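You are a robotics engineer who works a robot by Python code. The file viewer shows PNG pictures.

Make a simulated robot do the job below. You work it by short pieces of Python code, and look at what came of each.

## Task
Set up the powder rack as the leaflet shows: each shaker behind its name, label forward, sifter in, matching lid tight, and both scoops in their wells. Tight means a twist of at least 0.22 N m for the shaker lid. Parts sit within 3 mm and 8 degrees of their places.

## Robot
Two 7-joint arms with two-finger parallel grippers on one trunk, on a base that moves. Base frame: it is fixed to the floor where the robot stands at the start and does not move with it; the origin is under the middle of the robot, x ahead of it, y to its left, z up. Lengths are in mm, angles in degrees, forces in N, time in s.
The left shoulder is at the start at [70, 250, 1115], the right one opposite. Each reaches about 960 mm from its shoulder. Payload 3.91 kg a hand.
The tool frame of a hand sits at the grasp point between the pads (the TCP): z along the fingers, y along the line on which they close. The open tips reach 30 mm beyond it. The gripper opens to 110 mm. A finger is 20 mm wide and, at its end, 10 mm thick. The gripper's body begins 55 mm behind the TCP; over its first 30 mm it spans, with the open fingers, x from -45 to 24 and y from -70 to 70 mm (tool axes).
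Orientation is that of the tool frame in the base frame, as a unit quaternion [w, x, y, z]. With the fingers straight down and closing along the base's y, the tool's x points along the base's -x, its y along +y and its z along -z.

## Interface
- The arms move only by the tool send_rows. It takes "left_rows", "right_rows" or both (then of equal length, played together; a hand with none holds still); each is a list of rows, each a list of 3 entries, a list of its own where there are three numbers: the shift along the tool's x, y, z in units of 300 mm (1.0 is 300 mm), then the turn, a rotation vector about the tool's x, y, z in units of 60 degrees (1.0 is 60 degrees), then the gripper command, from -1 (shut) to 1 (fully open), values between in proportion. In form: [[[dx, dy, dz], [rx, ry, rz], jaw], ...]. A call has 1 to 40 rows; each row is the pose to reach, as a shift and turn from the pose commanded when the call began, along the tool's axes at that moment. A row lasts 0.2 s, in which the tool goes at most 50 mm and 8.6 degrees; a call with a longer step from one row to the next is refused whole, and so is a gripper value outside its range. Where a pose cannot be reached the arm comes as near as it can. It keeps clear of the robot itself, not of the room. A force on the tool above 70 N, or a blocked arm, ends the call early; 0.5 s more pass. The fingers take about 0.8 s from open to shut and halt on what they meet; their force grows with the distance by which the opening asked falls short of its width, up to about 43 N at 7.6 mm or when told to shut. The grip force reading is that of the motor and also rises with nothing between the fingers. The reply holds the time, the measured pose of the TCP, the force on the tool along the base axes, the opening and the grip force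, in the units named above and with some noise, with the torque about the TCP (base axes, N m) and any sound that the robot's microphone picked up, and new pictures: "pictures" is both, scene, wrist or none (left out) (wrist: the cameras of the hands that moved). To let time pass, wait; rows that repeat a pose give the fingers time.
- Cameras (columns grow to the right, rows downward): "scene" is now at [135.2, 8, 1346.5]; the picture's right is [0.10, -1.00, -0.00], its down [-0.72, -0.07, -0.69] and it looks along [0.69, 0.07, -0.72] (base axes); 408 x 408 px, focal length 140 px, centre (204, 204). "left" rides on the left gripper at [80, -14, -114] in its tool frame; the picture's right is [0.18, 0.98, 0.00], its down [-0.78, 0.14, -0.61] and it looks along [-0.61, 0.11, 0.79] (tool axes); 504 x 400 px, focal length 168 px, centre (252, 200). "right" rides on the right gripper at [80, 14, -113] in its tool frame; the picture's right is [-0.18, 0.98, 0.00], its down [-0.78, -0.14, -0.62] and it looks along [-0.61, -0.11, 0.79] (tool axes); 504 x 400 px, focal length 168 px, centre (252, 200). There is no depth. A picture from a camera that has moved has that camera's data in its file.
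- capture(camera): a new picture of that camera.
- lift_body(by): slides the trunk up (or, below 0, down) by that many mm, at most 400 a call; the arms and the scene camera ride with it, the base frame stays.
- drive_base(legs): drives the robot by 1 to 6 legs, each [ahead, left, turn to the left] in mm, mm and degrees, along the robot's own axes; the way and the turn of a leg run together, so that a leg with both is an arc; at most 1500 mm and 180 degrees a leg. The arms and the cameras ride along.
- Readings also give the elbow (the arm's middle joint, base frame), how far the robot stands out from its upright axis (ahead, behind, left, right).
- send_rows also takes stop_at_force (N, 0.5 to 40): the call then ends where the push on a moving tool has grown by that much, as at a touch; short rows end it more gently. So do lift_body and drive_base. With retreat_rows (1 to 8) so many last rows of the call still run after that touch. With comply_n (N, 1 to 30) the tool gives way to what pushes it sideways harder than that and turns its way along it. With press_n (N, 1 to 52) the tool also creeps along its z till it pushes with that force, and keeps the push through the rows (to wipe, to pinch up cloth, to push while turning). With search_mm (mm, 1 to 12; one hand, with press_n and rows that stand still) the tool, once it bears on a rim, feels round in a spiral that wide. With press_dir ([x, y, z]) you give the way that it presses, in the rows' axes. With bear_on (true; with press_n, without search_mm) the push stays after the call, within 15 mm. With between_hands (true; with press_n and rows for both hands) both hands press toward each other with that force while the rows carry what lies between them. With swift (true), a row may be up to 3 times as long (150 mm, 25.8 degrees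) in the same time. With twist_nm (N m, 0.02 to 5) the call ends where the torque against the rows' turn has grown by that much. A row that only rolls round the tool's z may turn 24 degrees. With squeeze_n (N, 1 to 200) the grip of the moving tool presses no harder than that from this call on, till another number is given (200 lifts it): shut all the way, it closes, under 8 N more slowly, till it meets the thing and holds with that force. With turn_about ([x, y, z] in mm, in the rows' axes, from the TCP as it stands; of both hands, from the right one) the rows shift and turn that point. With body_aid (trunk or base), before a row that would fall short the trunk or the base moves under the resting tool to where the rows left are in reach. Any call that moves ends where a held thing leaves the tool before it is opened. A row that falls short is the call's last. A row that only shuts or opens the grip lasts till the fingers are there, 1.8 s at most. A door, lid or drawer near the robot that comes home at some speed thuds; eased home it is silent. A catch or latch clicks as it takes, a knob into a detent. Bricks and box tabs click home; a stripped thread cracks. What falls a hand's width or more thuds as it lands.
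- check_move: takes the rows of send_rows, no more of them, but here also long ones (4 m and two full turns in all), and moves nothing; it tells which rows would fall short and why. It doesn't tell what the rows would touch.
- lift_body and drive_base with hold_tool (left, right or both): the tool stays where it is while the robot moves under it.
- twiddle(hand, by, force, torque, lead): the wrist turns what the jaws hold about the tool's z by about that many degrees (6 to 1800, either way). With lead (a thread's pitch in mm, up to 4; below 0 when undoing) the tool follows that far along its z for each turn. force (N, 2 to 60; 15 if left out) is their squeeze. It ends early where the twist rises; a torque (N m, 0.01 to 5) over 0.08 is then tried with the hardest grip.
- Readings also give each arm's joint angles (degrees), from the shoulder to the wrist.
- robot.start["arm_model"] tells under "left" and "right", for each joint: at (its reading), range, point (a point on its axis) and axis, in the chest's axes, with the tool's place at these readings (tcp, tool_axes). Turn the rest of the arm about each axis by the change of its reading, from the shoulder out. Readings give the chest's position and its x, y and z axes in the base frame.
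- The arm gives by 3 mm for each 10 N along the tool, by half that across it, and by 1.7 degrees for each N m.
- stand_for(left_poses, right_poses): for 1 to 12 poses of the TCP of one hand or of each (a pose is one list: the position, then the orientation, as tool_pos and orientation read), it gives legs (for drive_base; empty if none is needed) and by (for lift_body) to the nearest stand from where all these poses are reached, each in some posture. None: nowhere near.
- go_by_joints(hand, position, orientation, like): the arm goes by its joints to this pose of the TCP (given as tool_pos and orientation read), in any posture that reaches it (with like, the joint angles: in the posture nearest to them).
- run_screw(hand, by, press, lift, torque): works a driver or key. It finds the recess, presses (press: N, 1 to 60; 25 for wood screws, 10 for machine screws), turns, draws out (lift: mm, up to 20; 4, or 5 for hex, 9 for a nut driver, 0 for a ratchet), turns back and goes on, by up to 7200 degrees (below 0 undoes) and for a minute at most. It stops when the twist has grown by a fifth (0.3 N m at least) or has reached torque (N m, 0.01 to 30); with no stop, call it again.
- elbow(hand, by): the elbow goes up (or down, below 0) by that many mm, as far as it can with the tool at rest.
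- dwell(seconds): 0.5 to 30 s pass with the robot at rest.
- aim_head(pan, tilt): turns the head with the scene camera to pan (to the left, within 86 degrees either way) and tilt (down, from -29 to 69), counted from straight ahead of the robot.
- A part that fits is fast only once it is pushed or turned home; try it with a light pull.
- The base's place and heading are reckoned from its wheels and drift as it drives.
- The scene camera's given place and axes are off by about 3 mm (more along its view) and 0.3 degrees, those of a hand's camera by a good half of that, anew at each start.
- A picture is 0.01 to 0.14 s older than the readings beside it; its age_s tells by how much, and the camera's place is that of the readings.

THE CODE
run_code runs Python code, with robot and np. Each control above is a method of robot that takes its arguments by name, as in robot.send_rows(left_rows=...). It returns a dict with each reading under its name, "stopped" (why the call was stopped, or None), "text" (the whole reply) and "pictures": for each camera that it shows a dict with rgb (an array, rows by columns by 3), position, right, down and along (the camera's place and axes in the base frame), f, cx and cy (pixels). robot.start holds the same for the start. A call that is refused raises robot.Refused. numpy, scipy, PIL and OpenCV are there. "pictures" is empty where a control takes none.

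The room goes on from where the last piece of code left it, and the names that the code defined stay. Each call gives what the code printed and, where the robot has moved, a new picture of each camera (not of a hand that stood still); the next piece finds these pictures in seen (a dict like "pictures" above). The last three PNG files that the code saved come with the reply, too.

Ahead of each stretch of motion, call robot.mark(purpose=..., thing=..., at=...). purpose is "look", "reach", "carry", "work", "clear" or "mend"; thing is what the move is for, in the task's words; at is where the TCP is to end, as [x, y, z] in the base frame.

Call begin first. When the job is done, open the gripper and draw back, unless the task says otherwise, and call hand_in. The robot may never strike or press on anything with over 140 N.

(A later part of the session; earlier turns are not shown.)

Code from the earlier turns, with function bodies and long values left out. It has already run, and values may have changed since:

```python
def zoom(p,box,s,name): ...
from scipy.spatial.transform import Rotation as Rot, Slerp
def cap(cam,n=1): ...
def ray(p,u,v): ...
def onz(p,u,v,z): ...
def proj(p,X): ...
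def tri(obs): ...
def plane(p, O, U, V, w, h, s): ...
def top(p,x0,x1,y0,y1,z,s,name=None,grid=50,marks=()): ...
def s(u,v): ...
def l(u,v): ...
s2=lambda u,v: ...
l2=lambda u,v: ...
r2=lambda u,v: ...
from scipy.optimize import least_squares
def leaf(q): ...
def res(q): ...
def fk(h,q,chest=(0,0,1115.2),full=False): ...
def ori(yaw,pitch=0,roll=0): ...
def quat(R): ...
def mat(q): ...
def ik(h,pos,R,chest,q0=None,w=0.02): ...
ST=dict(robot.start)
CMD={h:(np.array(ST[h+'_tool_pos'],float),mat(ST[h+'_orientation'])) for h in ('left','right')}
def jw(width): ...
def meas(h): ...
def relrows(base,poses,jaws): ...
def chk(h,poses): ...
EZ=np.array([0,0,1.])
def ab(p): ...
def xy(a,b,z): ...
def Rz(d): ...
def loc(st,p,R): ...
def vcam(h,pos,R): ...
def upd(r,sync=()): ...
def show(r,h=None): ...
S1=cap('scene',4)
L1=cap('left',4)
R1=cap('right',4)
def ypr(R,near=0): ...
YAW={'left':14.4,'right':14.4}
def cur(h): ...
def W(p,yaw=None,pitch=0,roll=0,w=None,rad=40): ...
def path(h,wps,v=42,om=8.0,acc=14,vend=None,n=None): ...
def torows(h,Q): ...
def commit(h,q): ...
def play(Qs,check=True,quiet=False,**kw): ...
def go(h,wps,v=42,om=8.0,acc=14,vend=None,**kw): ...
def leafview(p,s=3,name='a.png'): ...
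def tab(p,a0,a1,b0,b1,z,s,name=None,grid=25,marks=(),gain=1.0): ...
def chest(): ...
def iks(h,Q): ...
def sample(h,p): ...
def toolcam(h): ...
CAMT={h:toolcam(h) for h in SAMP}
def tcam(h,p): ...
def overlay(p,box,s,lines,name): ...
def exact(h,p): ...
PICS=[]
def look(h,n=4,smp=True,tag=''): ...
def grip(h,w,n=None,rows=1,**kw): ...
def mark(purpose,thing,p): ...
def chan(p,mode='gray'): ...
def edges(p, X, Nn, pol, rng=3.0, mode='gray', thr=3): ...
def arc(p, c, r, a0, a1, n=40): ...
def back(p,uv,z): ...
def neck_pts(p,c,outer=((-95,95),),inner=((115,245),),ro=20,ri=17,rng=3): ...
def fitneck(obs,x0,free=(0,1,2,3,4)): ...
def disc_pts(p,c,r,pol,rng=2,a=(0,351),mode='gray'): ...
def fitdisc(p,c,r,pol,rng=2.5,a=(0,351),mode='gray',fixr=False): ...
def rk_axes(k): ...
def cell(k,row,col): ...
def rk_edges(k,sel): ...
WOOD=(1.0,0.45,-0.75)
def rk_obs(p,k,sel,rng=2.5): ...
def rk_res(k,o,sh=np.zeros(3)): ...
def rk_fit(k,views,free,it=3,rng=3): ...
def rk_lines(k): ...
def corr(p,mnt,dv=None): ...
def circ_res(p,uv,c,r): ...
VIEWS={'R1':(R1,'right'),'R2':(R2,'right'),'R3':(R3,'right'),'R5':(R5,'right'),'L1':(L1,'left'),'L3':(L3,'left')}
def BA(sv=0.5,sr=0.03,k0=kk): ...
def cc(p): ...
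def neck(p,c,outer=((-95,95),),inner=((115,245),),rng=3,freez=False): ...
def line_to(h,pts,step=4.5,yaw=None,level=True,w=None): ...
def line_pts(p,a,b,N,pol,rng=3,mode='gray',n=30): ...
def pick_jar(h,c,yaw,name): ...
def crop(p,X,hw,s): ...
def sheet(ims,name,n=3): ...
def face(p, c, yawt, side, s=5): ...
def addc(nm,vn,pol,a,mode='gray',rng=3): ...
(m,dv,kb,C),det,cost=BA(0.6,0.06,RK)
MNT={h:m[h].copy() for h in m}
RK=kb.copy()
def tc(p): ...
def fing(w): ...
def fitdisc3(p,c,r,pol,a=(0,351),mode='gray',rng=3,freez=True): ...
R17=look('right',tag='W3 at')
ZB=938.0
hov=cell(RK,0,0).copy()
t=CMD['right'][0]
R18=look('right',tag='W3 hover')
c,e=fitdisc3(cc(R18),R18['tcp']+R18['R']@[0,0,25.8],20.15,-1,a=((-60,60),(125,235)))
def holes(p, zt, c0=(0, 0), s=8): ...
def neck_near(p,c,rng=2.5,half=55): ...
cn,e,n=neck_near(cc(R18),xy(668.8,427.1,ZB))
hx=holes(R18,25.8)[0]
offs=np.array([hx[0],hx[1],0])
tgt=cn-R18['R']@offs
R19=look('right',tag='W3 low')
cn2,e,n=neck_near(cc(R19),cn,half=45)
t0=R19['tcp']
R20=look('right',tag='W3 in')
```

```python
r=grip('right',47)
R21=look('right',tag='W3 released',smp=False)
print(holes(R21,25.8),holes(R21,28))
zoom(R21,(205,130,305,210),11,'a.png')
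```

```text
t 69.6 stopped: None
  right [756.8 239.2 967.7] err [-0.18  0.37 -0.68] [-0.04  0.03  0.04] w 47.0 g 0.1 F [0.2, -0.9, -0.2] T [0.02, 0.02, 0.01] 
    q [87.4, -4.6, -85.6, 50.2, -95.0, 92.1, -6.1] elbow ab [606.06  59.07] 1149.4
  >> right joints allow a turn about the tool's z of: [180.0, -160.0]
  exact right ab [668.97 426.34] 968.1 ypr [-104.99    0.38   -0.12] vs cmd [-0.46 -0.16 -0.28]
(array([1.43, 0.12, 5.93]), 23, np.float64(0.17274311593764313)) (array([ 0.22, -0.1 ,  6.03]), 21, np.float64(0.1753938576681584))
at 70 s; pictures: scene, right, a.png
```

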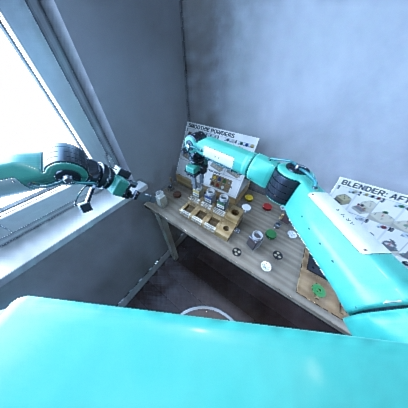

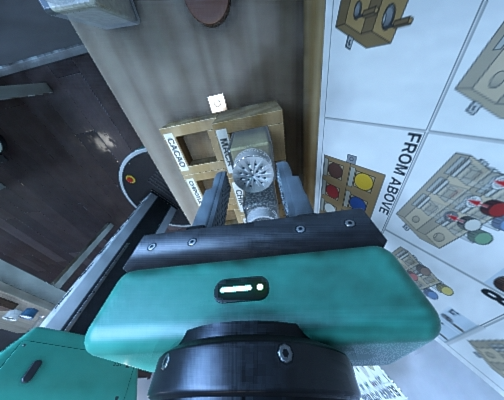

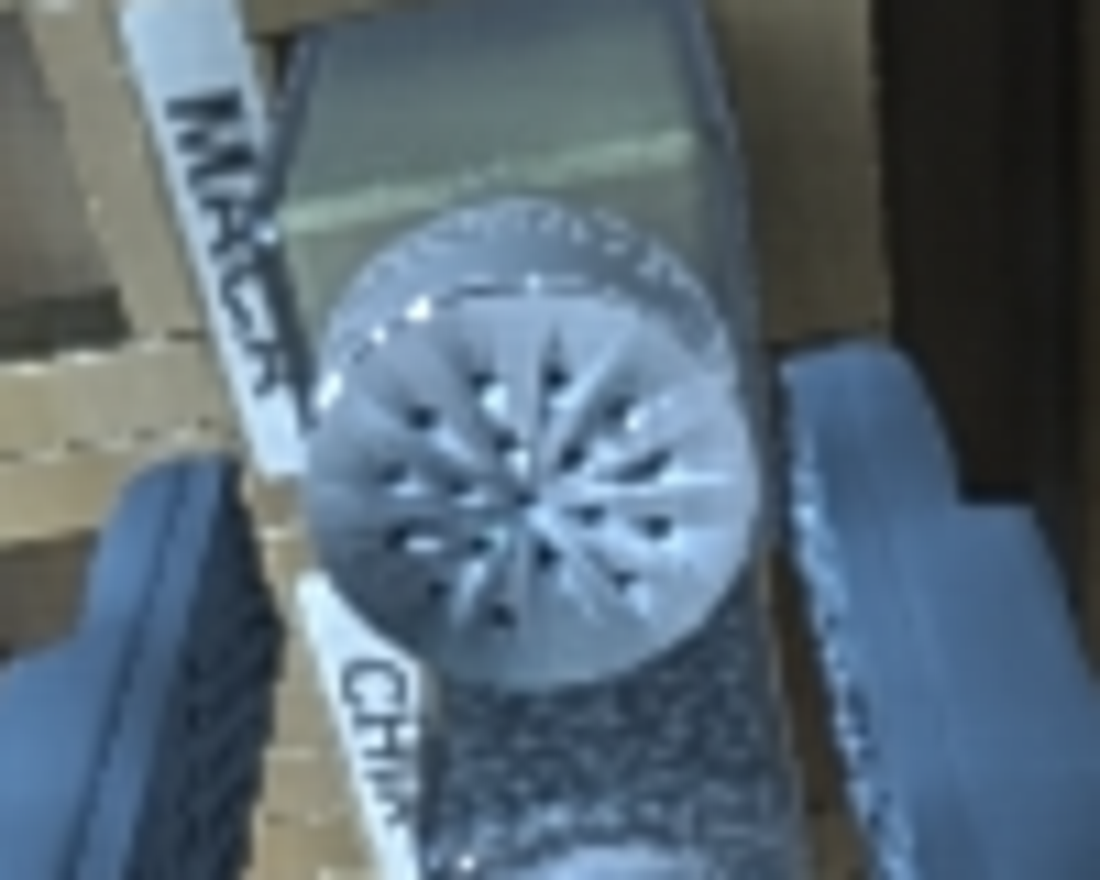

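```python
t0=R21['tcp']
mark('work','white sifter',t0+EZ*2)
q=cur('right');Q=[]
for dz,w in ((4,47),(8,44),(9,30),(9,16),(8,12)):
    x=q.copy();x[2]+=dz;x[6]=jw(w);Q.append(x)
play({'right':np.array(Q)},quiet=True)
r=play({'right':line_to('right',[t0-EZ*7],step=3,level=False)},stop_at_force=18)
R22=look('right',tag='W3 pressed')
zoom(R22,(205,130,305,210),11,'a.png')
```

```text
t 74.5 stopped: stopped in row 5 (right hand): the force on the tool changed by as much as was asked; the commanded pose now lies on the row's line, as far along as the tool got
  right [756.5 238.7 970.3] err [0. 0. 0.] [0. 0. 0.] w 13.5 g 0.4 F [1.0, 0.5, 2.3] T [0.01, 0.02, 0.03] 
    q [87.6, -4.1, -85.5, 50.7, -95.0, 91.7, -6.0] elbow ab [608.4   55.77] 1151.0
  >> right joints allow a turn about the tool's z of: [180.0, -160.0]
  >> stopped in row 5 (right hand): the force on the tool changed by as much as was asked; the commanded pose now lies on the row's line, as far along as the tool got
  exact right ab [670.03 425.89] 969.8 ypr [-104.94   -0.18    0.04] vs cmd [ 0.93 -0.74 -0.49]
at 74 s; pictures: scene, right, a.png
```

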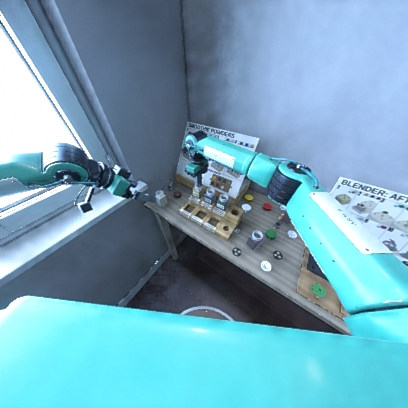

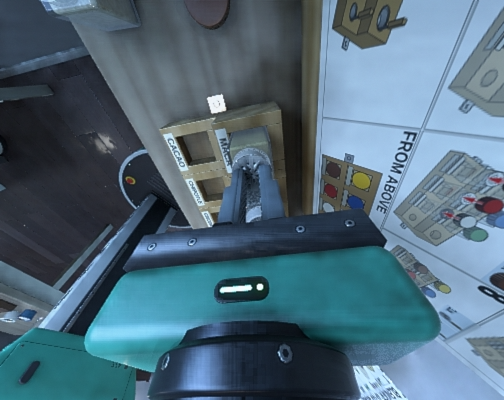

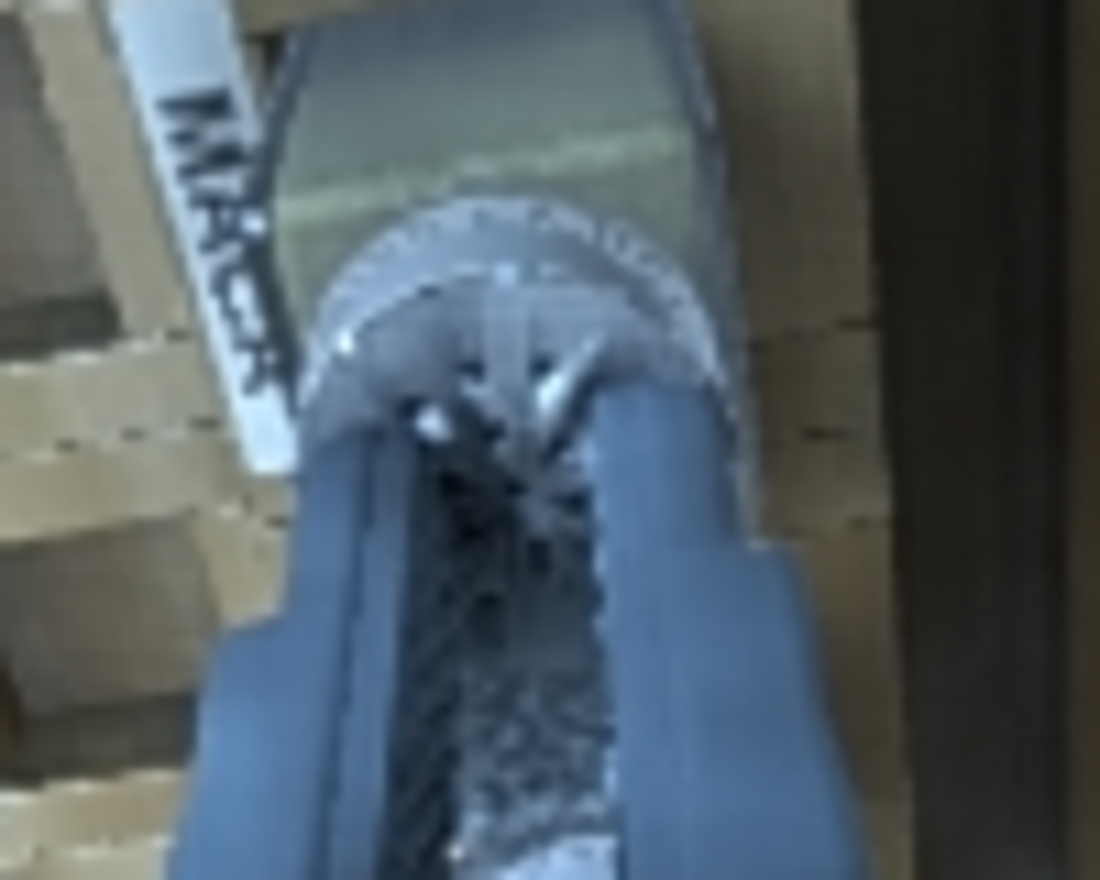

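```python
B2=xy(610.2,-36.5,810.1)
g=np.array([B2[0],B2[1],836.0]);mark('reach','black sifter',g)
t=CMD['right'][0]
go('right',[W(t+EZ*35,-105,rad=25),W(xy(615,20,985),-105,w=54,rad=90),W(g+EZ*60,-105,w=54,rad=30),W(g+EZ*1.5,-105,w=54)],vend=.4)
R23=look('right',tag='B2 at')
def sifter_at(p,c0,pol):
    c,e=fitdisc3(cc(p),c0,20.15 if pol<0 else 19.9,pol,rng=4,freez=False);o1=p['R'].T@(c-p['tcp'])
    c2,e2=fitdisc3(cc(p),c,20.15 if pol<0 else 19.9,pol);o2=p['R'].T@(c2-p['tcp']);print('in tool',o1,round(e,2),'free z',o2,round(e2,2));return c,o1,o2
c,o1,o2=sifter_at(R23,B2,1)
zoom(R23,(190,130,320,220),9,'a.png')
```

```text
t 79.4 stopped: None
  right [ 577.9 -193.3  838.4] err [-2.06 -0.11  0.9 ] [-0.23  0.11  0.05] w 53.5 g 0.0 F [0.0, -0.1, 0.1] T [-0.03, 0.0, -0.02] 
    q [67.6, 64.4, -89.6, 127.4, -109.9, 80.5, 3.9] elbow ab [ 608.54 -403.76] 1098.6
  >> right joints allow a turn about the tool's z of: [170.0, -180.0]
  exact right ab [608.05 -37.15] 837.7 ypr [-104.9     0.22   -0.1 ] vs cmd [-2.25 -0.07  0.23]
in tool [ 0.4   1.88 27.62] 0.55 free z [ 2.75  2.81 23.41] 0.45
at 79 s; pictures: scene, right, a.png
```

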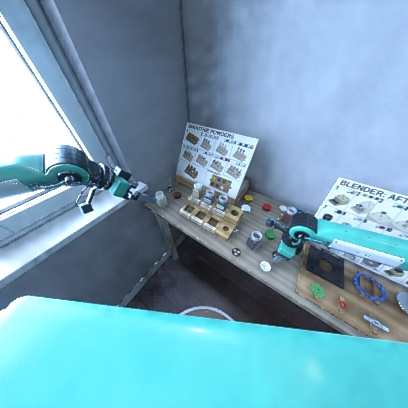

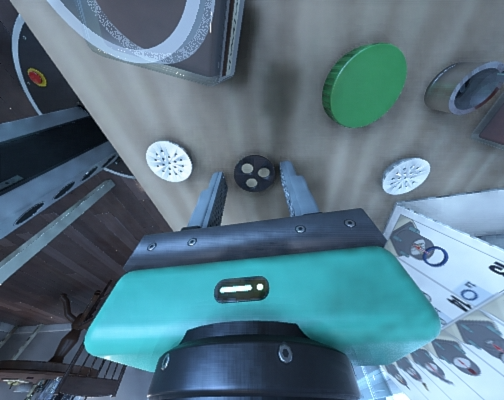

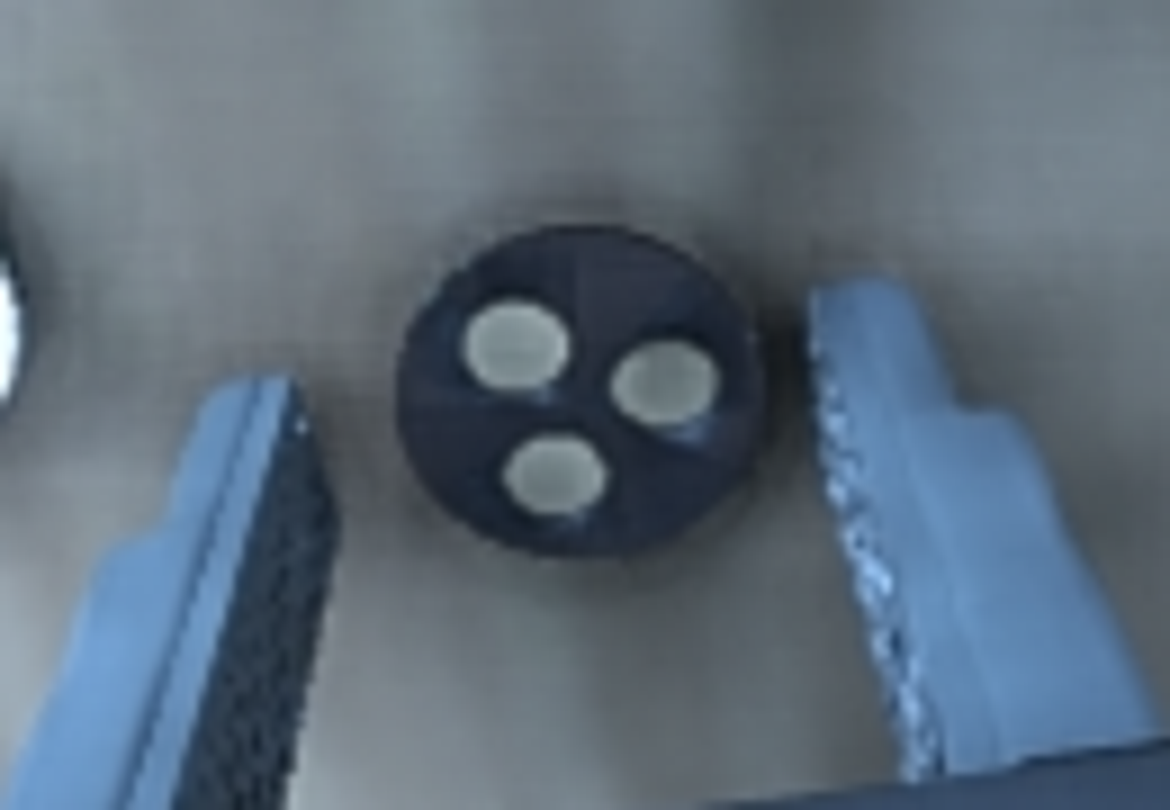

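```python
def dots(p,zt,c0=(0,0),s=8):
    from scipy import ndimage as ni
    q=tc(p);a=plane(q,[c0[0]-22,c0[1]-22,zt],[1,0,0],[0,1,0],44,44,s).astype(float)@[.5,.5,0]
    yy,xx=np.mgrid[:44*s,:44*s]/s-22;msk=np.hypot(xx,yy)<17
    th=(np.percentile(a[msk],92)+np.percentile(a[msk],30))/2
    lab,n=ni.label((a>th)&msk);ar=ni.sum(np.ones_like(a),lab,range(1,n+1));ix=np.argsort(ar)[::-1][:3]+1
    P=np.array(ni.center_of_mass(np.ones_like(a),lab,ix))[:,::-1]/s-22+c0;c=P.mean(0)
    return np.r_[c,np.linalg.norm(P-c,axis=1).mean()],np.sqrt(ar[ix-1]/np.pi)/s
print(dots(R23,27.8,(0,2)))
def pinch(h,d,n,w=None):
    q=cur(h);q[:3]+=d;q1=q.copy();q1[6]=-1
    if w: q[6]=jw(w)
    return play({h:np.array([q,q1])},check=False,squeeze_n=n)
pinch('right',-EZ*2.1+R23['R']@[0,1.2,0],10)
assert 37<ST['right_width']<42
R24=look('right',tag='B2 held')
zt=(R24['tcp'][2]+ST['right_tool_pos'][2])/2-810.1;hx=dots(R24,zt)[0];print(zt,hx)
offs=np.array([hx[0],hx[1],0])
tgt=cell(RK,0,1)-ori(-105)@offs;tgt[2]=ZB+8.4+zt+6
mark('carry','black sifter',tgt-EZ*10)
t=CMD['right'][0]
go('right',[W(t+EZ*150,-105,rad=80),W([*tgt[:2],1005],-105,rad=35),W(tgt,-105)],vend=.5)
R25=look('right',tag='B2 low')
hx=dots(R25,zt)[0];cs_=R25['tcp']+R25['R']@[hx[0],hx[1],zt]
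cn,e,n=neck_near(cc(R25),[*cell(RK,0,1)[:2],ZB],half=45);print(hx,'neck',ab(cn),e,n,'sifter',ab(cs_),cs_[2])
zoom(R25,(205,130,305,210),11,'a.png')
```

```text
(array([0.63, 1.89, 9.4 ]), array([5.43, 5.31, 5.22]))
t 81.1 stopped: None
  right [ 579.8 -193.3  835.6] err [ 0.93  0.27 -0.02] [-0.04 -0.04 -0.05] w 39.1 g 11.2 F [0.3, -0.4, 1.0] T [-0.01, -0.01, 0.02] 
    q [67.4, 64.3, -89.5, 127.1, -110.1, 80.4, 3.8] elbow ab [ 611.42 -400.6 ] 1099.4
  >> right joints allow a turn about the tool's z of: [170.0, -180.0]
  exact right ab [609.61 -36.78] 835.6 ypr [-104.88    0.37   -0.03] vs cmd [ 0.44  0.27 -0.  ]
25.51084983032888 [0.69 0.04 9.37]
t 85.4 stopped: None
  right [737.  163.8 981.2] err [ 0.11 -1.79  3.29] [ 0.    0.   -0.27] w 39.1 g 11.5 F [-0.2, -0.6, -0.3] T [0.0, -0.02, 0.0] 
    q [86.1, 8.9, -83.6, 71.0, -95.7, 94.1, 1.3] elbow ab [652.96 -23.61] 1147.5
  >> right joints allow a turn about the tool's z of: [170.0, -170.0]
  exact right ab [670.94 348.57] 981.3 ypr [-105.35    0.2    -0.05] vs cmd [ 1.41 -2.55  3.39]
[0.59 0.44 9.15] neck [668.72 349.26] 0.12470580405825428 40 sifter [671.36 349.06] 955.7853436078252
at 85 s; pictures: scene, right, a.png
```

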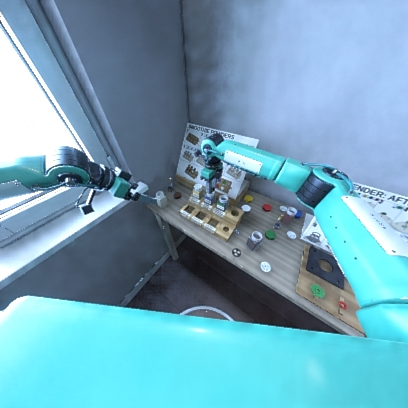

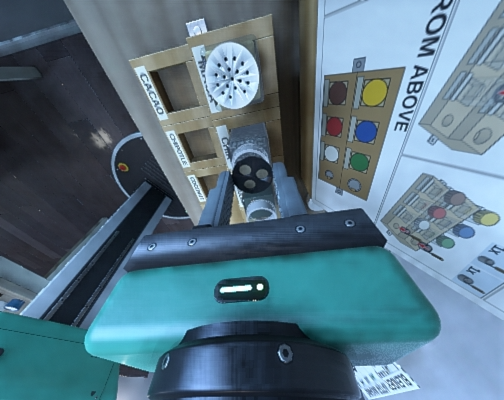

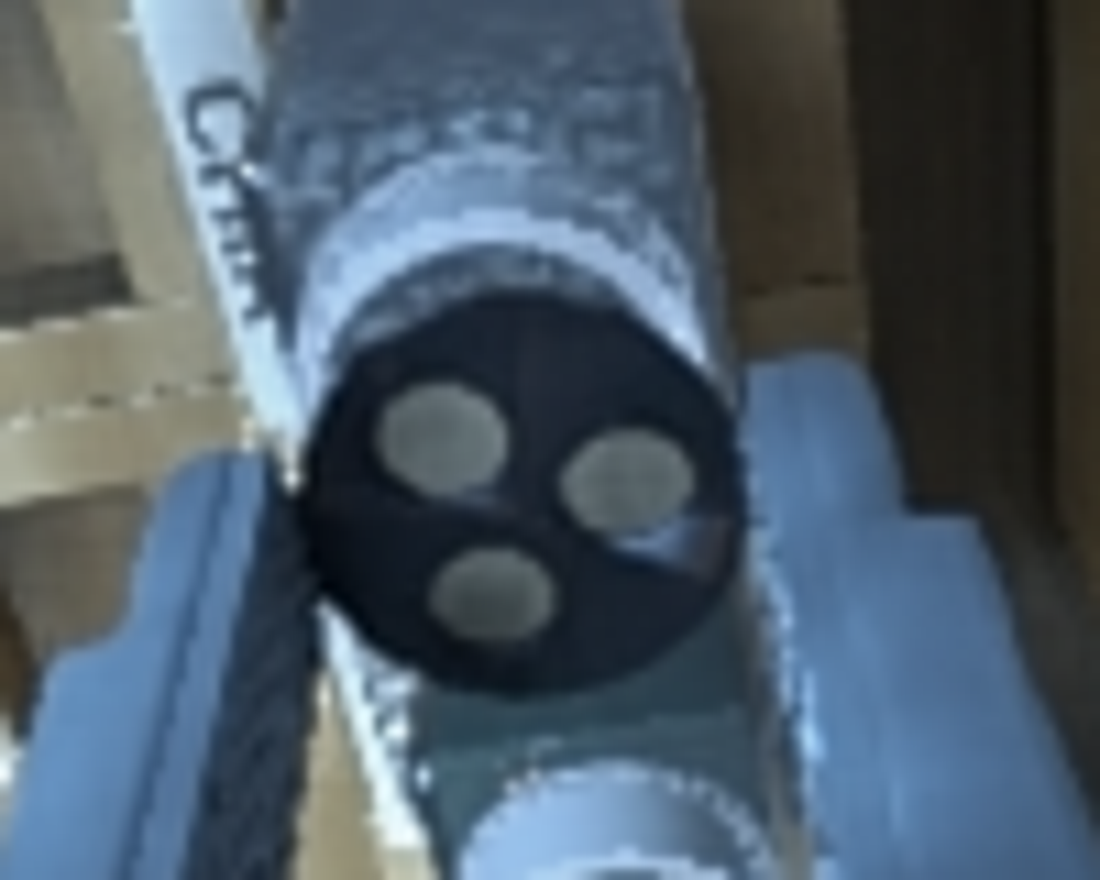

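```python
def plate_edges(k,pl):
    f,l_=rk_axes(k);X=[];N=[]
    for row in(0,1):
        for col in range(3):
            c=cell(k,row,col)+EZ*0.3
            for a_,sg in((pl[0],1),(pl[1],-1)):
                X.append(c+f*a_+np.outer(np.linspace(-26,26,9),l_));N.append(np.tile(f*sg,(9,1)))
            for sg in(1,-1):
                X.append(c+l_*sg*pl[2]+np.outer(np.linspace(pl[1]+2.5,pl[0]-2.5,4),f));N.append(np.tile(l_*sg,(4,1)))
    return np.vstack(X),np.vstack(N)
def hitbox(o,X,c,A,hs):
    o=(o-c)@A;d=(X-c)@A-o;d=np.where(np.abs(d)<1e-9,1e-9,d)
    t1=(-np.array(hs)-o)/d;t2=(np.array(hs)-o)/d;tn=np.minimum(t1,t2).max(1);tf=np.maximum(t1,t2).min(1)
    return (tn<tf)&(tf>0)&(tn<1)
FILLED={(0,0),(0,1),(0,2)}
def visible(p,q,X,w,held):
    o=q['position'];v=np.ones(len(X),bool);f,l_=rk_axes(RK);A=np.array([f,l_,EZ]).T
    for rc in FILLED: v&=~hitbox(o,X,cell(RK,*rc)+EZ*37,A,[24,24,39])
    v&=~hitbox(o,X,cell(RK,0,0)-l_*108-EZ*18,A,[41,146,17.5])
    t,R=p['tcp'],p['R']
    for sg in(1,-1): v&=~hitbox(o,X,t+R@[0,sg*(w/2+7),-12],R,[12.5,9,44])
    v&=~hitbox(o,X,t+R@[-10,0,-100],R,[36,110,47])
    if held=='jar': v&=~hitbox(o,X,t+R@[0,0,27],R,[26,25,48])
    elif held: v&=~hitbox(o,X,t+R@[0,0,26],R,[26,25,10])
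    return v
def eres(q,X,N,uv):
    T=np.cross(N,EZ);a=proj(q,X);t=proj(q,X+T*.1)-a;t/=np.linalg.norm(t,axis=1)[:,None]
    return (uv-a)[:,0]*t[:,1]-(uv-a)[:,1]*t[:,0]
PL=np.array([-26,-39.3,30.])
OO=[]
for vn in ('R5','R6','R10','R14','R15'):
    p=VIEWS[vn][0];q=corr(p,MNT['right'],dv[vn]);X,N=plate_edges(RK,PL);v=np.where(visible(p,q,X,46,'jar'))[0]
    uv,kp=edges(q,X[v],N[v],-1,1.6,(0,0,1),thr=6);OO.append((q,v[kp],uv))
def f_(x):
    X,N=plate_edges(RK,x);return np.concatenate([eres(q,X[i],N[i],uv) for q,i,uv in OO])
o=least_squares(f_,PL,loss='soft_l1',f_scale=.2);PL=o.x;print(PL,np.median(np.abs(o.fun)),len(o.fun))
def reg(p,held=None,w=None):
    # camera translation from the rack's plates and empty cells
    w=w or ST[p['hand']+'_width'];q=cc(p);sh=np.zeros(6)
    X1,N1=plate_edges(RK,PL);X2,N2=rk_edges(RK,[(r_,c_,'BFLR') for r_ in(0,1) for c_ in range(4) if (r_,c_) not in FILLED])
    v1=visible(p,q,X1,w,held);v2=visible(p,q,X2,w,held);X1,N1,X2,N2=X1[v1],N1[v1],X2[v2],N2[v2]
    for it in range(3):
        q=corr(p,MNT[p['hand']],sh);rg=2.0 if it==0 else 1.2
        u1,k1=edges(q,X1,N1,-1,rg,(0,0,1),thr=6);u2,k2=edges(q,X2,N2,1,rg,WOOD,thr=2)
        X=np.vstack([X1[k1],X2[k2]]);N=np.vstack([N1[k1],N2[k2]]);uv=np.vstack([u1,u2])
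        def f(x):
            r_=eres(corr(p,MNT[p['hand']],x),X,N,uv)/.35
            return np.r_[np.sign(r_)*np.sqrt(2*(np.sqrt(1+r_**2)-1)),x/([.7]*3+[.06]*3)]
        o=least_squares(f,sh);sh=o.x
    q=corr(p,MNT[p['hand']],sh);print('  reg ab',ab(sh),round(sh[2],2),sh[3:],len(uv),round(float(np.median(np.abs(eres(q,X,N,uv)))),2))
    tcp=p['tcp']+sh[:3];Rr=Rot.from_rotvec(np.radians(sh[3:])).as_matrix()
    tcp=q['position']+Rr@(p['tcp']-cc(p)['position'])
    return q,tcp,Rr@p['R']
for p in (R18,R19,R20): q,tcp,R_=reg(p,'disc',39);print(ab(tcp),tcp[2],ab(neck_near(q,[*cell(RK,0,0)[:2],ZB],half=45)[0]))
q,tcp,R_=reg(R25,'disc');cn,e,n=neck_near(q,[*cell(RK,0,1)[:2],ZB],half=50);cs_=tcp+R_@[0.65,0,zt];print('neck',ab(cn),e,'sifter',ab(cs_),cs_[2],'cell',ab(cell(RK,0,1)))
```

```text
[-26.31 -39.52  30.19] 0.1178353444267602 672
  reg ab [-0.02  0.49] -0.71 [ 0.01 -0.03 -0.01] 94 0.18
[668.92 429.11] 994.0193473792486 [669.32 427.45]
  reg ab [-0.62  0.04] -0.5 [ 0.02 -0.01 -0.02] 93 0.17
[669.82 427.45] 974.3993841484656 [669.32 427.78]
  reg ab [0.1  0.83] -0.6 [ 0.03 -0.03  0.01] 98 0.17
[669.53 427.52] 967.7131232003065 [670.1  429.16]
  reg ab [-0.23  1.01] -0.95 [ 0.05 -0.05  0.  ] 150 0.16
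neck [668.61 350.84] 0.151866871167249 sifter [670.77 350.29] 954.739763685449 cell [668.96 351.36]
at 85 s; pictures: none, as the robot has not moved
```

```python
def seat_sifter(h,p,tcp,cn,cs_,zrim):
    d=cn-cs_;d[2]=0;t0=p['tcp']+d;gap=cs_[2]-8.4-zrim
    Q=np.vstack([line_to(h,[t0-EZ*max(gap-3,0),t0-EZ*(gap+8)],step=3,level=False)])
    r=play({h:Q},stop_at_force=4)
    p2=look(h,tag='sifter in');q,t2,R2_=reg(p2,'disc');print('tips above rim',round(t2[2]-30-zrim,2),'tcp',ab(t2),'wanted',ab(tcp+d))
    return p2,t2[2]-30-zrim
R26,dz=seat_sifter('right',R25,tcp,cn,cs_,ZB)
print(dots(R26,zt)[0])
zoom(R26,(205,130,305,210),11,'a.png')
```

```text
t 87.3 stopped: stopped in row 6 (right hand): the force on the tool changed by as much as was asked; the commanded pose now lies on the row's line, as far along as the tool got
  right [734.9 164.9 967.7] err [0. 0. 0.] [0. 0. 0.] w 39.1 g 10.7 F [0.6, -0.2, 0.2] T [0.01, 0.05, 0.0] 
    q [85.2, 8.8, -84.2, 70.8, -96.2, 93.2, 1.3] elbow ab [650.42 -21.49] 1145.3
  >> right joints allow a turn about the tool's z of: [170.0, -170.0]
  >> stopped in row 6 (right hand): the force on the tool changed by as much as was asked; the commanded pose now lies on the row's line, as far along as the tool got
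  exact right ab [669.3  350.76] 967.9 ypr [-105.33    0.17   -0.09] vs cmd [2.38 0.68 0.16]
  reg ab [-0.35 -0.03] -0.19 [ 0.02 -0.02  0.02] 148 0.14
tips above rim -0.37 tcp [669.02 350.76] wanted [668.61 350.25]
[0.46 0.6  9.21]
at 87 s; pictures: scene, right, a.png
```

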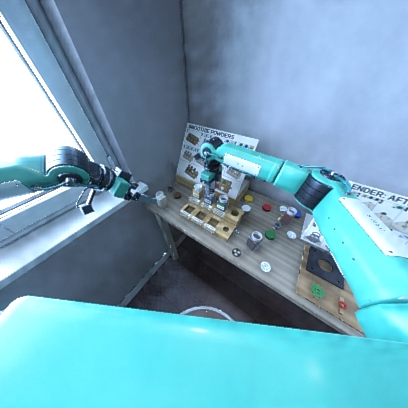

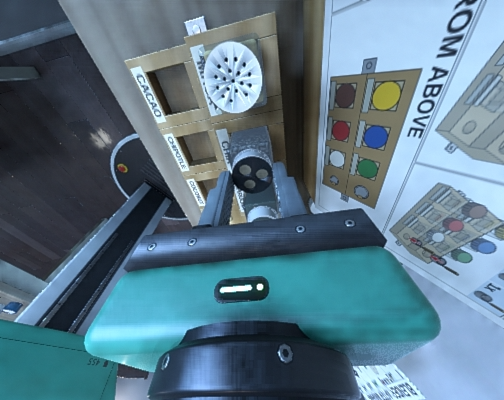

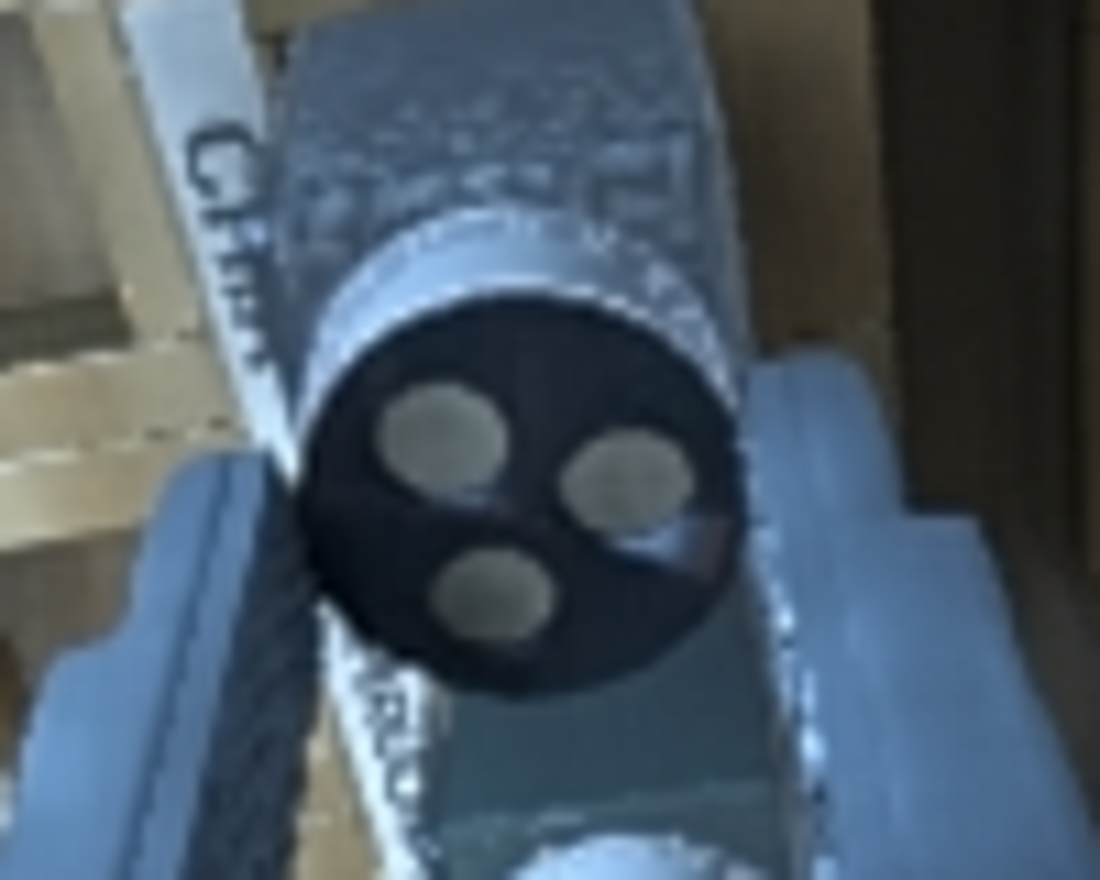

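```python
mark('clear','black sifter',R26['tcp']+EZ*35)
grip('right',48,quiet=True)
p=look('right',smp=False,tag='B2 released');print(dots(p,28)[0]);zoom(p,(205,130,305,210),8,'b.png')
W1=xy(535.45,-10.26,810.2)
g=np.array([W1[0],W1[1],836.0]);mark('reach','white sifter',g)
t=CMD['right'][0]
go('right',[W(t+EZ*35,-105,rad=25),W(xy(550,30,985),-105,w=54,rad=90),W(g+EZ*60,-105,w=54,rad=30),W(g+EZ*1.5,-105,w=54)],vend=.4)
R27=look('right',tag='W1 at')
c,o1,o2=sifter_at(R27,W1,-1);print(holes(R27,o1[2],o1[:2]))
```

```text
exact right ab [669.61 350.79] 967.8 ypr [-105.34    0.25   -0.11] vs cmd [ 0.3  -0.05 -0.08]
[ 0.25 -0.01  9.34]
t 92.0 stopped: None
  right [ 514.6 -147.9  834. ] err [ 0.05  0.6  -3.5 ] [ 0.39 -0.13  0.05] w 55.7 g 0.1 F [-0.1, 0.5, -0.4] T [0.01, 0.02, 0.0] 
    q [64.3, 58.3, -91.2, 134.8, -116.3, 83.0, 17.5] elbow ab [ 624.69 -370.54] 1077.4
  >> right joints allow a turn about the tool's z of: [160.0, -200.0]
  exact right ab [535.7   -9.63] 834.0 ypr [-104.97   -0.44    0.07] vs cmd [ 0.41  0.54 -3.52]
in tool [ 0.12 -0.67 23.78] 0.31 free z [ 0.67 -0.57 22.92] 0.26
(array([ 0.61, -0.99,  5.94]), 20, np.float64(0.11721852546112377))
at 92 s; pictures: scene, right, b.png
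```

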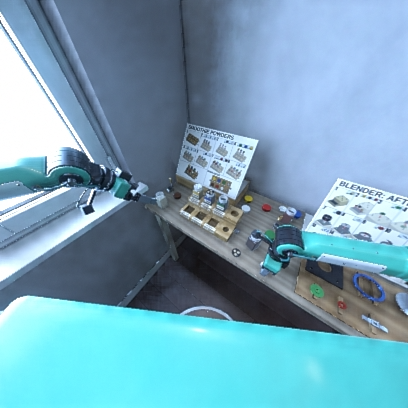

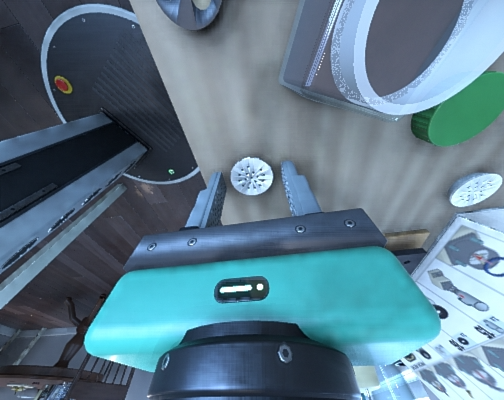

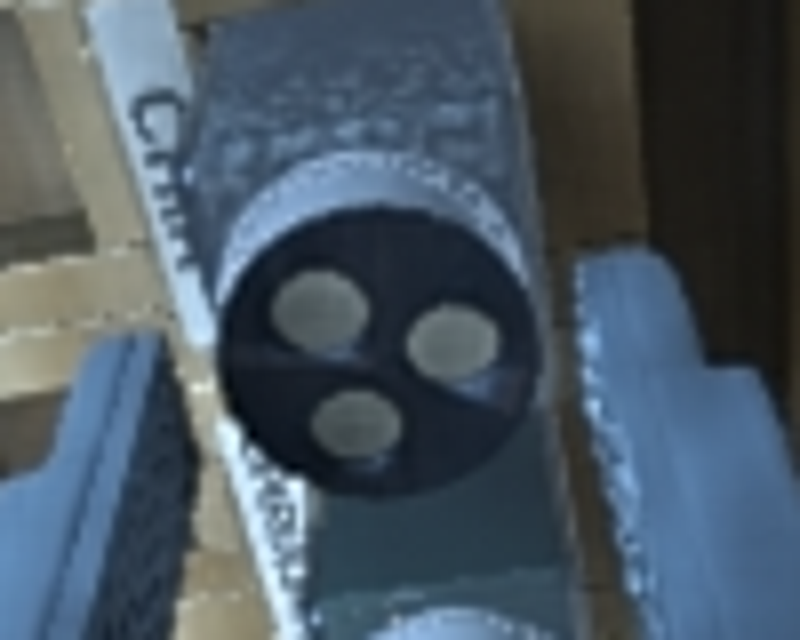

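```python
def blend(Ra,Rb,f): return Rot.from_rotvec(Rot.from_matrix(Rb@Ra.T).as_rotvec()*f).as_matrix()@Ra
def look(h,n=4,smp=True,tag='',f=0.3):
    p=cap(h,n)
    if smp: sample(h,p);CAMT[h]=toolcam(h)
    t,R=exact(h,p);p['tcp']=t;p['R']=R;p['hand']=h;p['tag']=tag;p['w']=ST[h+'_width'];PICS.append(p)
    print('  exact',h,'ab',ab(t),round(t[2],1),'ypr',ypr(R,YAW[h]),'vs cmd',t-CMD[h][0],np.degrees(Rot.from_matrix(R@CMD[h][1].T).as_rotvec()))
    CMD[h]=(t,blend(CMD[h][1],R,f if smp else 0));return p
def play(Qs,check=True,quiet=False,**kw):
    N=max(len(Q) for Q in Qs.values())
    Qs={h:np.vstack([Q]+[Q[-1:]]*(N-len(Q))) for h,Q in Qs.items()}
    args={h+'_rows':torows(h,Q) for h,Q in Qs.items()}
    if check:
        t=robot.check_move(**args)['text']
        if 'every row is in reach' not in t: raise RuntimeError(t)
    r=robot.send_rows(**args,**kw);upd(r)
    for h,Q in Qs.items():
        commit(h,Q[-1])
        if r['stopped'] or 'press_n' in kw or 'comply_n' in kw:
            turned=np.ptp(Q[:,3])>1.5 or 'comply_n' in kw
            CMD[h]=(meas(h)[0],meas(h)[1] if turned else CMD[h][1])
    if not quiet: show(r,list(Qs)[0] if len(Qs)==1 else None)
    return r
CMD['right']=(CMD['right'][0],blend(ori(-105),R27['R'],.5))
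pinch('right',EZ*1.9+R27['R']@[0,-.5,0],10)
assert 37<ST['right_width']<42
R28=look('right',tag='W1 held')
zt=(R28['tcp'][2]+ST['right_tool_pos'][2])/2-810.2;hx=holes(R28,zt)[0];print(zt,hx)
offs=np.array([hx[0],0,0])
tgt=cell(RK,0,2)-ori(-105)@offs;tgt[2]=ZB+8.4+zt+7
mark('carry','white sifter',tgt-EZ*11)
t=CMD['right'][0]
go('right',[W(t+EZ*150,-105,rad=60),W([*tgt[:2],1005],-105,rad=35),W(tgt,-105)],vend=.5)
R29=look('right',tag='W1 low')
hx2=holes(R29,zt)[0]
q,tcp,R_=reg(R29,'disc');cn,e,n=neck_near(q,[*cell(RK,0,2)[:2],ZB],half=50);cs_=tcp+R_@[hx[0],0,zt];print(hx2,'neck',ab(cn),e,'sifter',ab(cs_),cs_[2],'cell',ab(cell(RK,0,2)))
zoom(R29,(205,130,305,210),11,'a.png')
```

```text
t 94.4 stopped: None
  right [ 512.8 -147.3  835. ] err [-1.68  0.52 -0.88] [ 0.01 -0.18  0.12] w 39.2 g 6.1 F [-0.3, -0.6, 2.5] T [0.0, -0.02, -0.03] 
    q [64.4, 58.1, -91.1, 134.9, -116.2, 83.4, 17.7] elbow ab [ 626.3  -366.49] 1077.3
  >> right joints allow a turn about the tool's z of: [160.0, -200.0]
  exact right ab [536.1  -10.89] 835.9 ypr [-104.99   -0.31    0.19] vs cmd [ 0.54 -1.45  0.01] [ 0.05 -0.18 -0.01]
25.247049618270808 [0.8  0.04 5.93]
t 98.5 stopped: None
  right [714.   93.5 980.5] err [-3.69  1.57  1.85] [ 0.16 -0.02  0.14] w 39.2 g 6.3 F [0.2, 0.6, 1.0] T [-0.01, 0.0, 0.06] 
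    q [85.4, 20.1, -83.3, 86.3, -94.9, 94.5, 5.0] elbow ab [673.73 -96.1 ] 1143.3
  >> right joints allow a turn about the tool's z of: [170.0, -170.0]
  exact right ab [667.63 275.48] 979.6 ypr [-104.84   -0.09    0.02] vs cmd [-1.5   1.37  0.93] [ 0.08 -0.04  0.16]
  reg ab [-0.43  0.13] -0.58 [-0.02 -0.02 -0.05] 161 0.12
[0.76 0.09 5.92] neck [668.69 275.83] 0.1247464089804968 sifter [667.2  276.43] 953.7697676616173 cell [669.44 275.35]
at 99 s; pictures: scene, right, a.png
```

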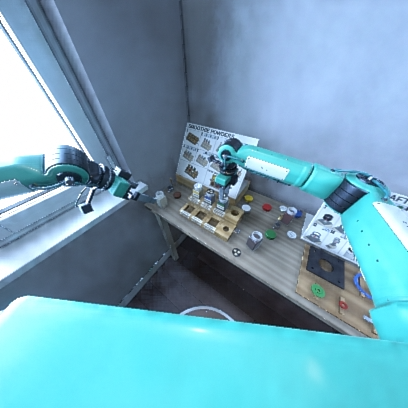

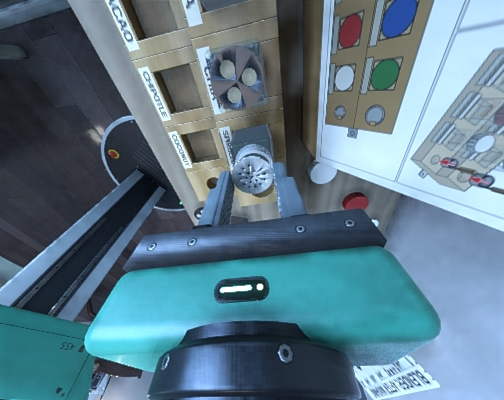

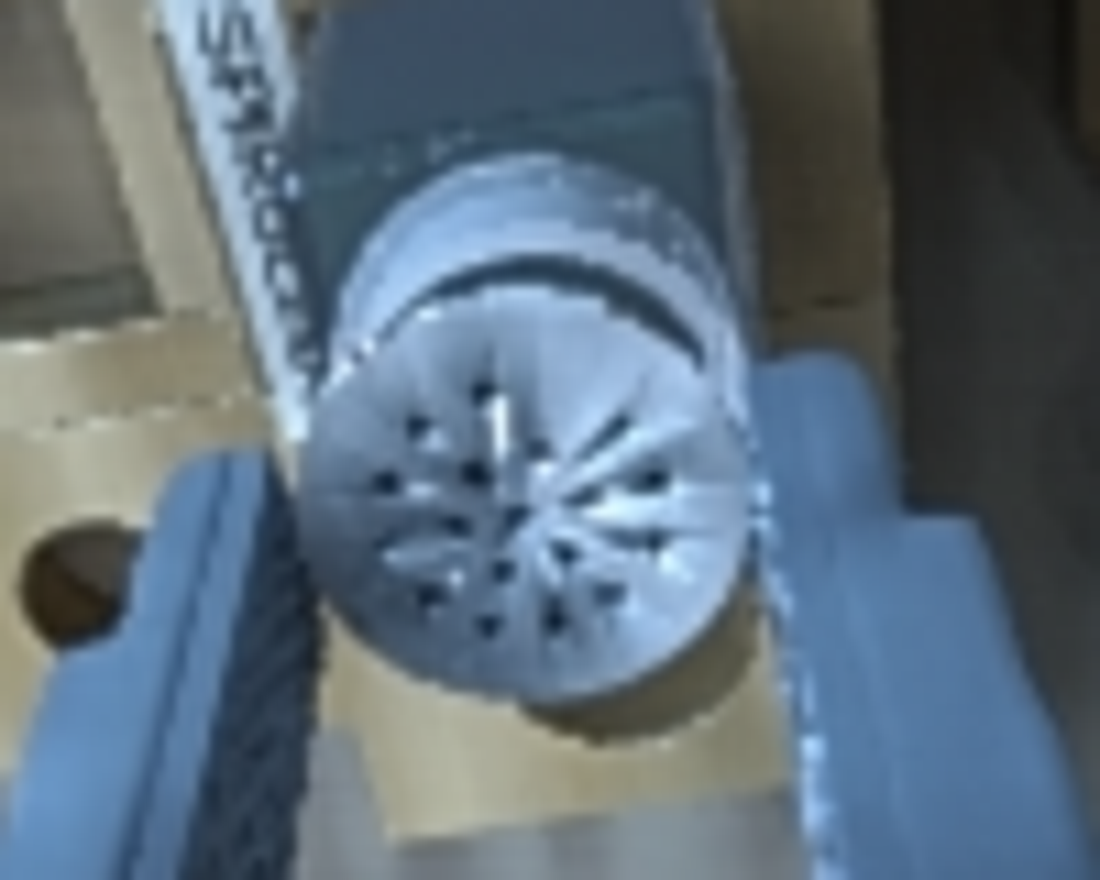

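```python
R30,dz=seat_sifter('right',R29,tcp,cn,cs_,ZB)
print(holes(R30,zt)[0])
if dz<1.2:
    mark('clear','white sifter',R30['tcp']+EZ*35)
    grip('right',48,quiet=True)
    R31=look('right',smp=False,tag='W1 released');print(holes(R31,28)[0]);zoom(R31,(205,130,305,210),8,'b.png')
S3=cap('scene',4)
zoom(S3,(220,150,350,260),9,'a.png')
```

```text
t 100.4 stopped: stopped in row 6 (right hand): the force on the tool changed by as much as was asked; the commanded pose now lies on the row's line, as far along as the tool got
  right [716.8  93.  967.8] err [0. 0. 0.] [ 0.14 -0.01  0.09] w 39.2 g 6.0 F [0.3, -0.8, 0.4] T [0.02, -0.01, 0.02] 
    q [84.5, 20.1, -83.7, 85.9, -95.6, 93.7, 4.6] elbow ab [673.19 -96.04] 1137.4
  >> right joints allow a turn about the tool's z of: [170.0, -170.0]
  >> stopped in row 6 (right hand): the force on the tool changed by as much as was asked; the commanded pose now lies on the row's line, as far along as the tool got
  exact right ab [669.42 275.1 ] 968.4 ypr [-104.88   -0.27   -0.13] vs cmd [ 1.01 -0.53  0.64] [0.27 0.07 0.07]
  reg ab [-0.12  0.  ] -0.93 [-0.04 -0.04 -0.02] 158 0.15
tips above rim -0.45 tcp [669.36 275.04] wanted [668.68 275.  ]
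[0.89 0.06 5.9 ]
  exact right ab [669.67 275.01] 968.5 ypr [-104.89   -0.18   -0.14] vs cmd [ 0.22 -0.16  0.02] [0.11 0.08 0.04]
[ 1.12 -1.11  5.92]
at 101 s; pictures: scene, right, b.png, a.png
```

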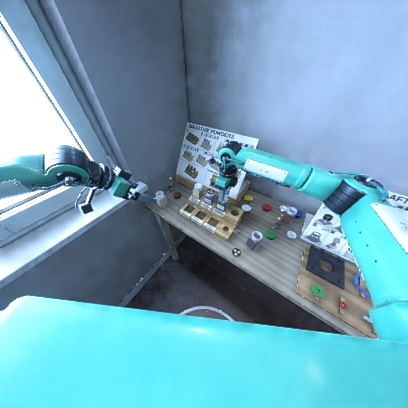

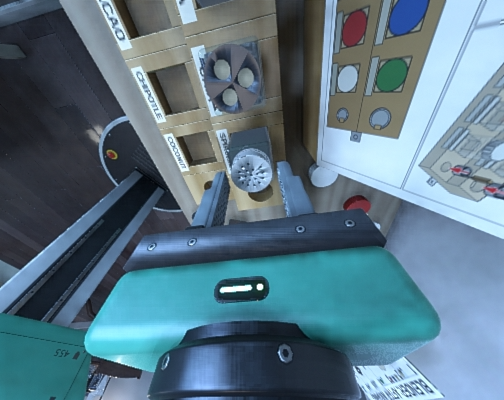

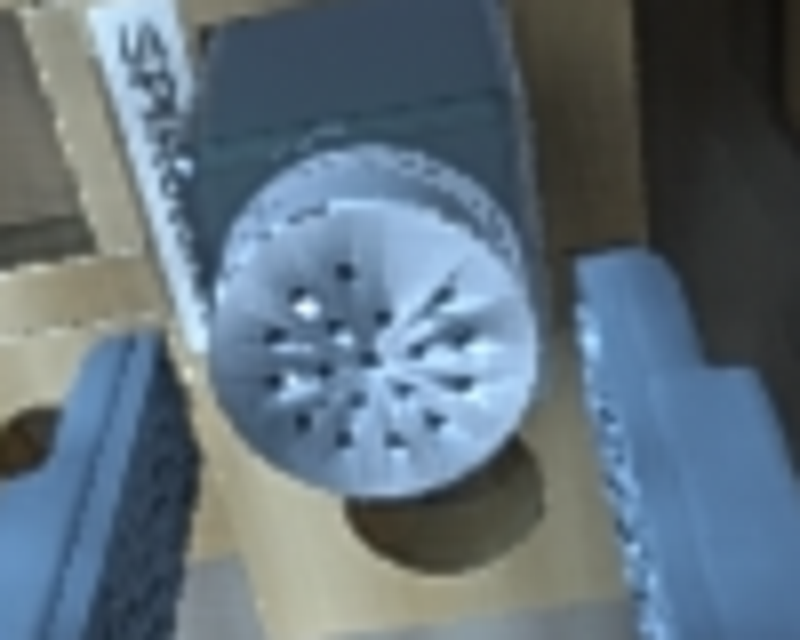

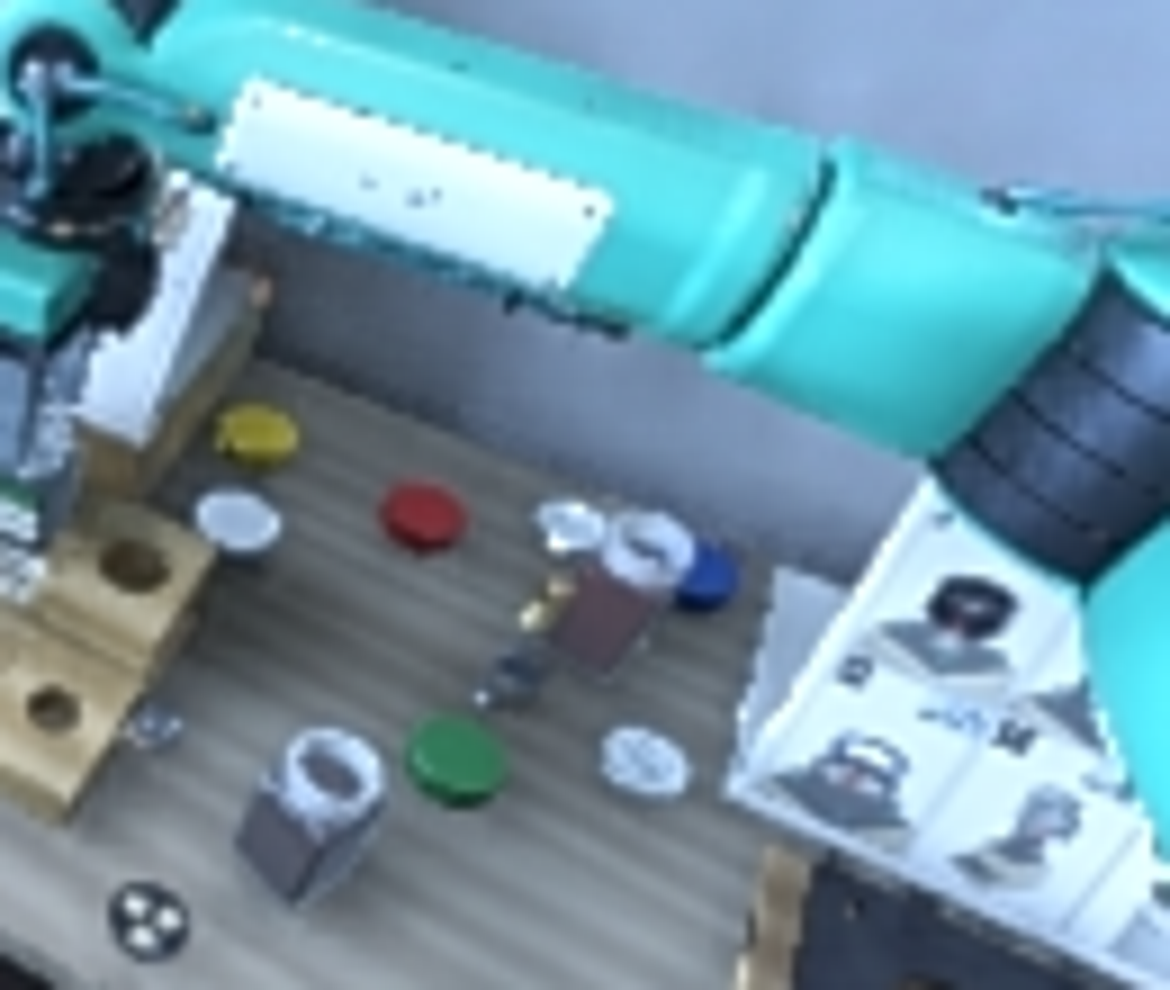

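```python
t1,Rr1=exact('right',R1)
for nm,(su,sv),(ru,rv) in (('house top',(690,338),(438,335)),('house bot',(695,452),(388,248)),('rail',(678,497),(363,209))):
    X,e=tri([(S1,su/5+130,sv/5+80),(cc(R1),ru,rv)]);print(nm,Rr1.T@(X-t1),e)
def boxl(c,A,lo,hi):
    import itertools
    P=[c+A@np.array(v) for v in itertools.product(*zip(lo,hi))]
    return [[P[i],P[j]] for i in range(8) for j in range(i+1,8) if bin(i^j).count('1')==1]
def circ(c,A,z,r,x=0,y=0):
    t=np.linspace(0,2*np.pi,30);return [c+A@np.array([x+r*np.cos(a),y+r*np.sin(a),z]) for a in t]
def handlines(t,R): return boxl(t,R,(-45,-70,-85),(24,70,-55))+boxl(t,R,(-32,-75,-110),(32,75,-70))+boxl(t,R,(68,0,-145),(105,32,-105))+[circ(t,R,-130,40),circ(t,R,-150,40)]
overlay(S1,(235,40,408,220),6,handlines(t1,Rr1),'a.png')
tl,Rl1=exact('left',L1)
overlay(S1,(100,35,200,165),8,handlines(tl,Rl1),'b.png')
overlay(S3,(195,125,285,215),11,handlines(R31['tcp'],R31['R']),'c.png')
```

```text
house top [  -2.74   63.3  -103.12] [array([-1.2,  2.8]), array([ 6.1, 19.4])]
house bot [ 20.41  55.13 -75.98] [array([ 0.1, -0.5]), array([-1. , -2.7])]
rail [ 21.94  55.75 -55.86] [array([-0. , -0.4]), array([-0.9, -1.8])]
at 101 s; pictures: a.png, b.png, c.png
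```

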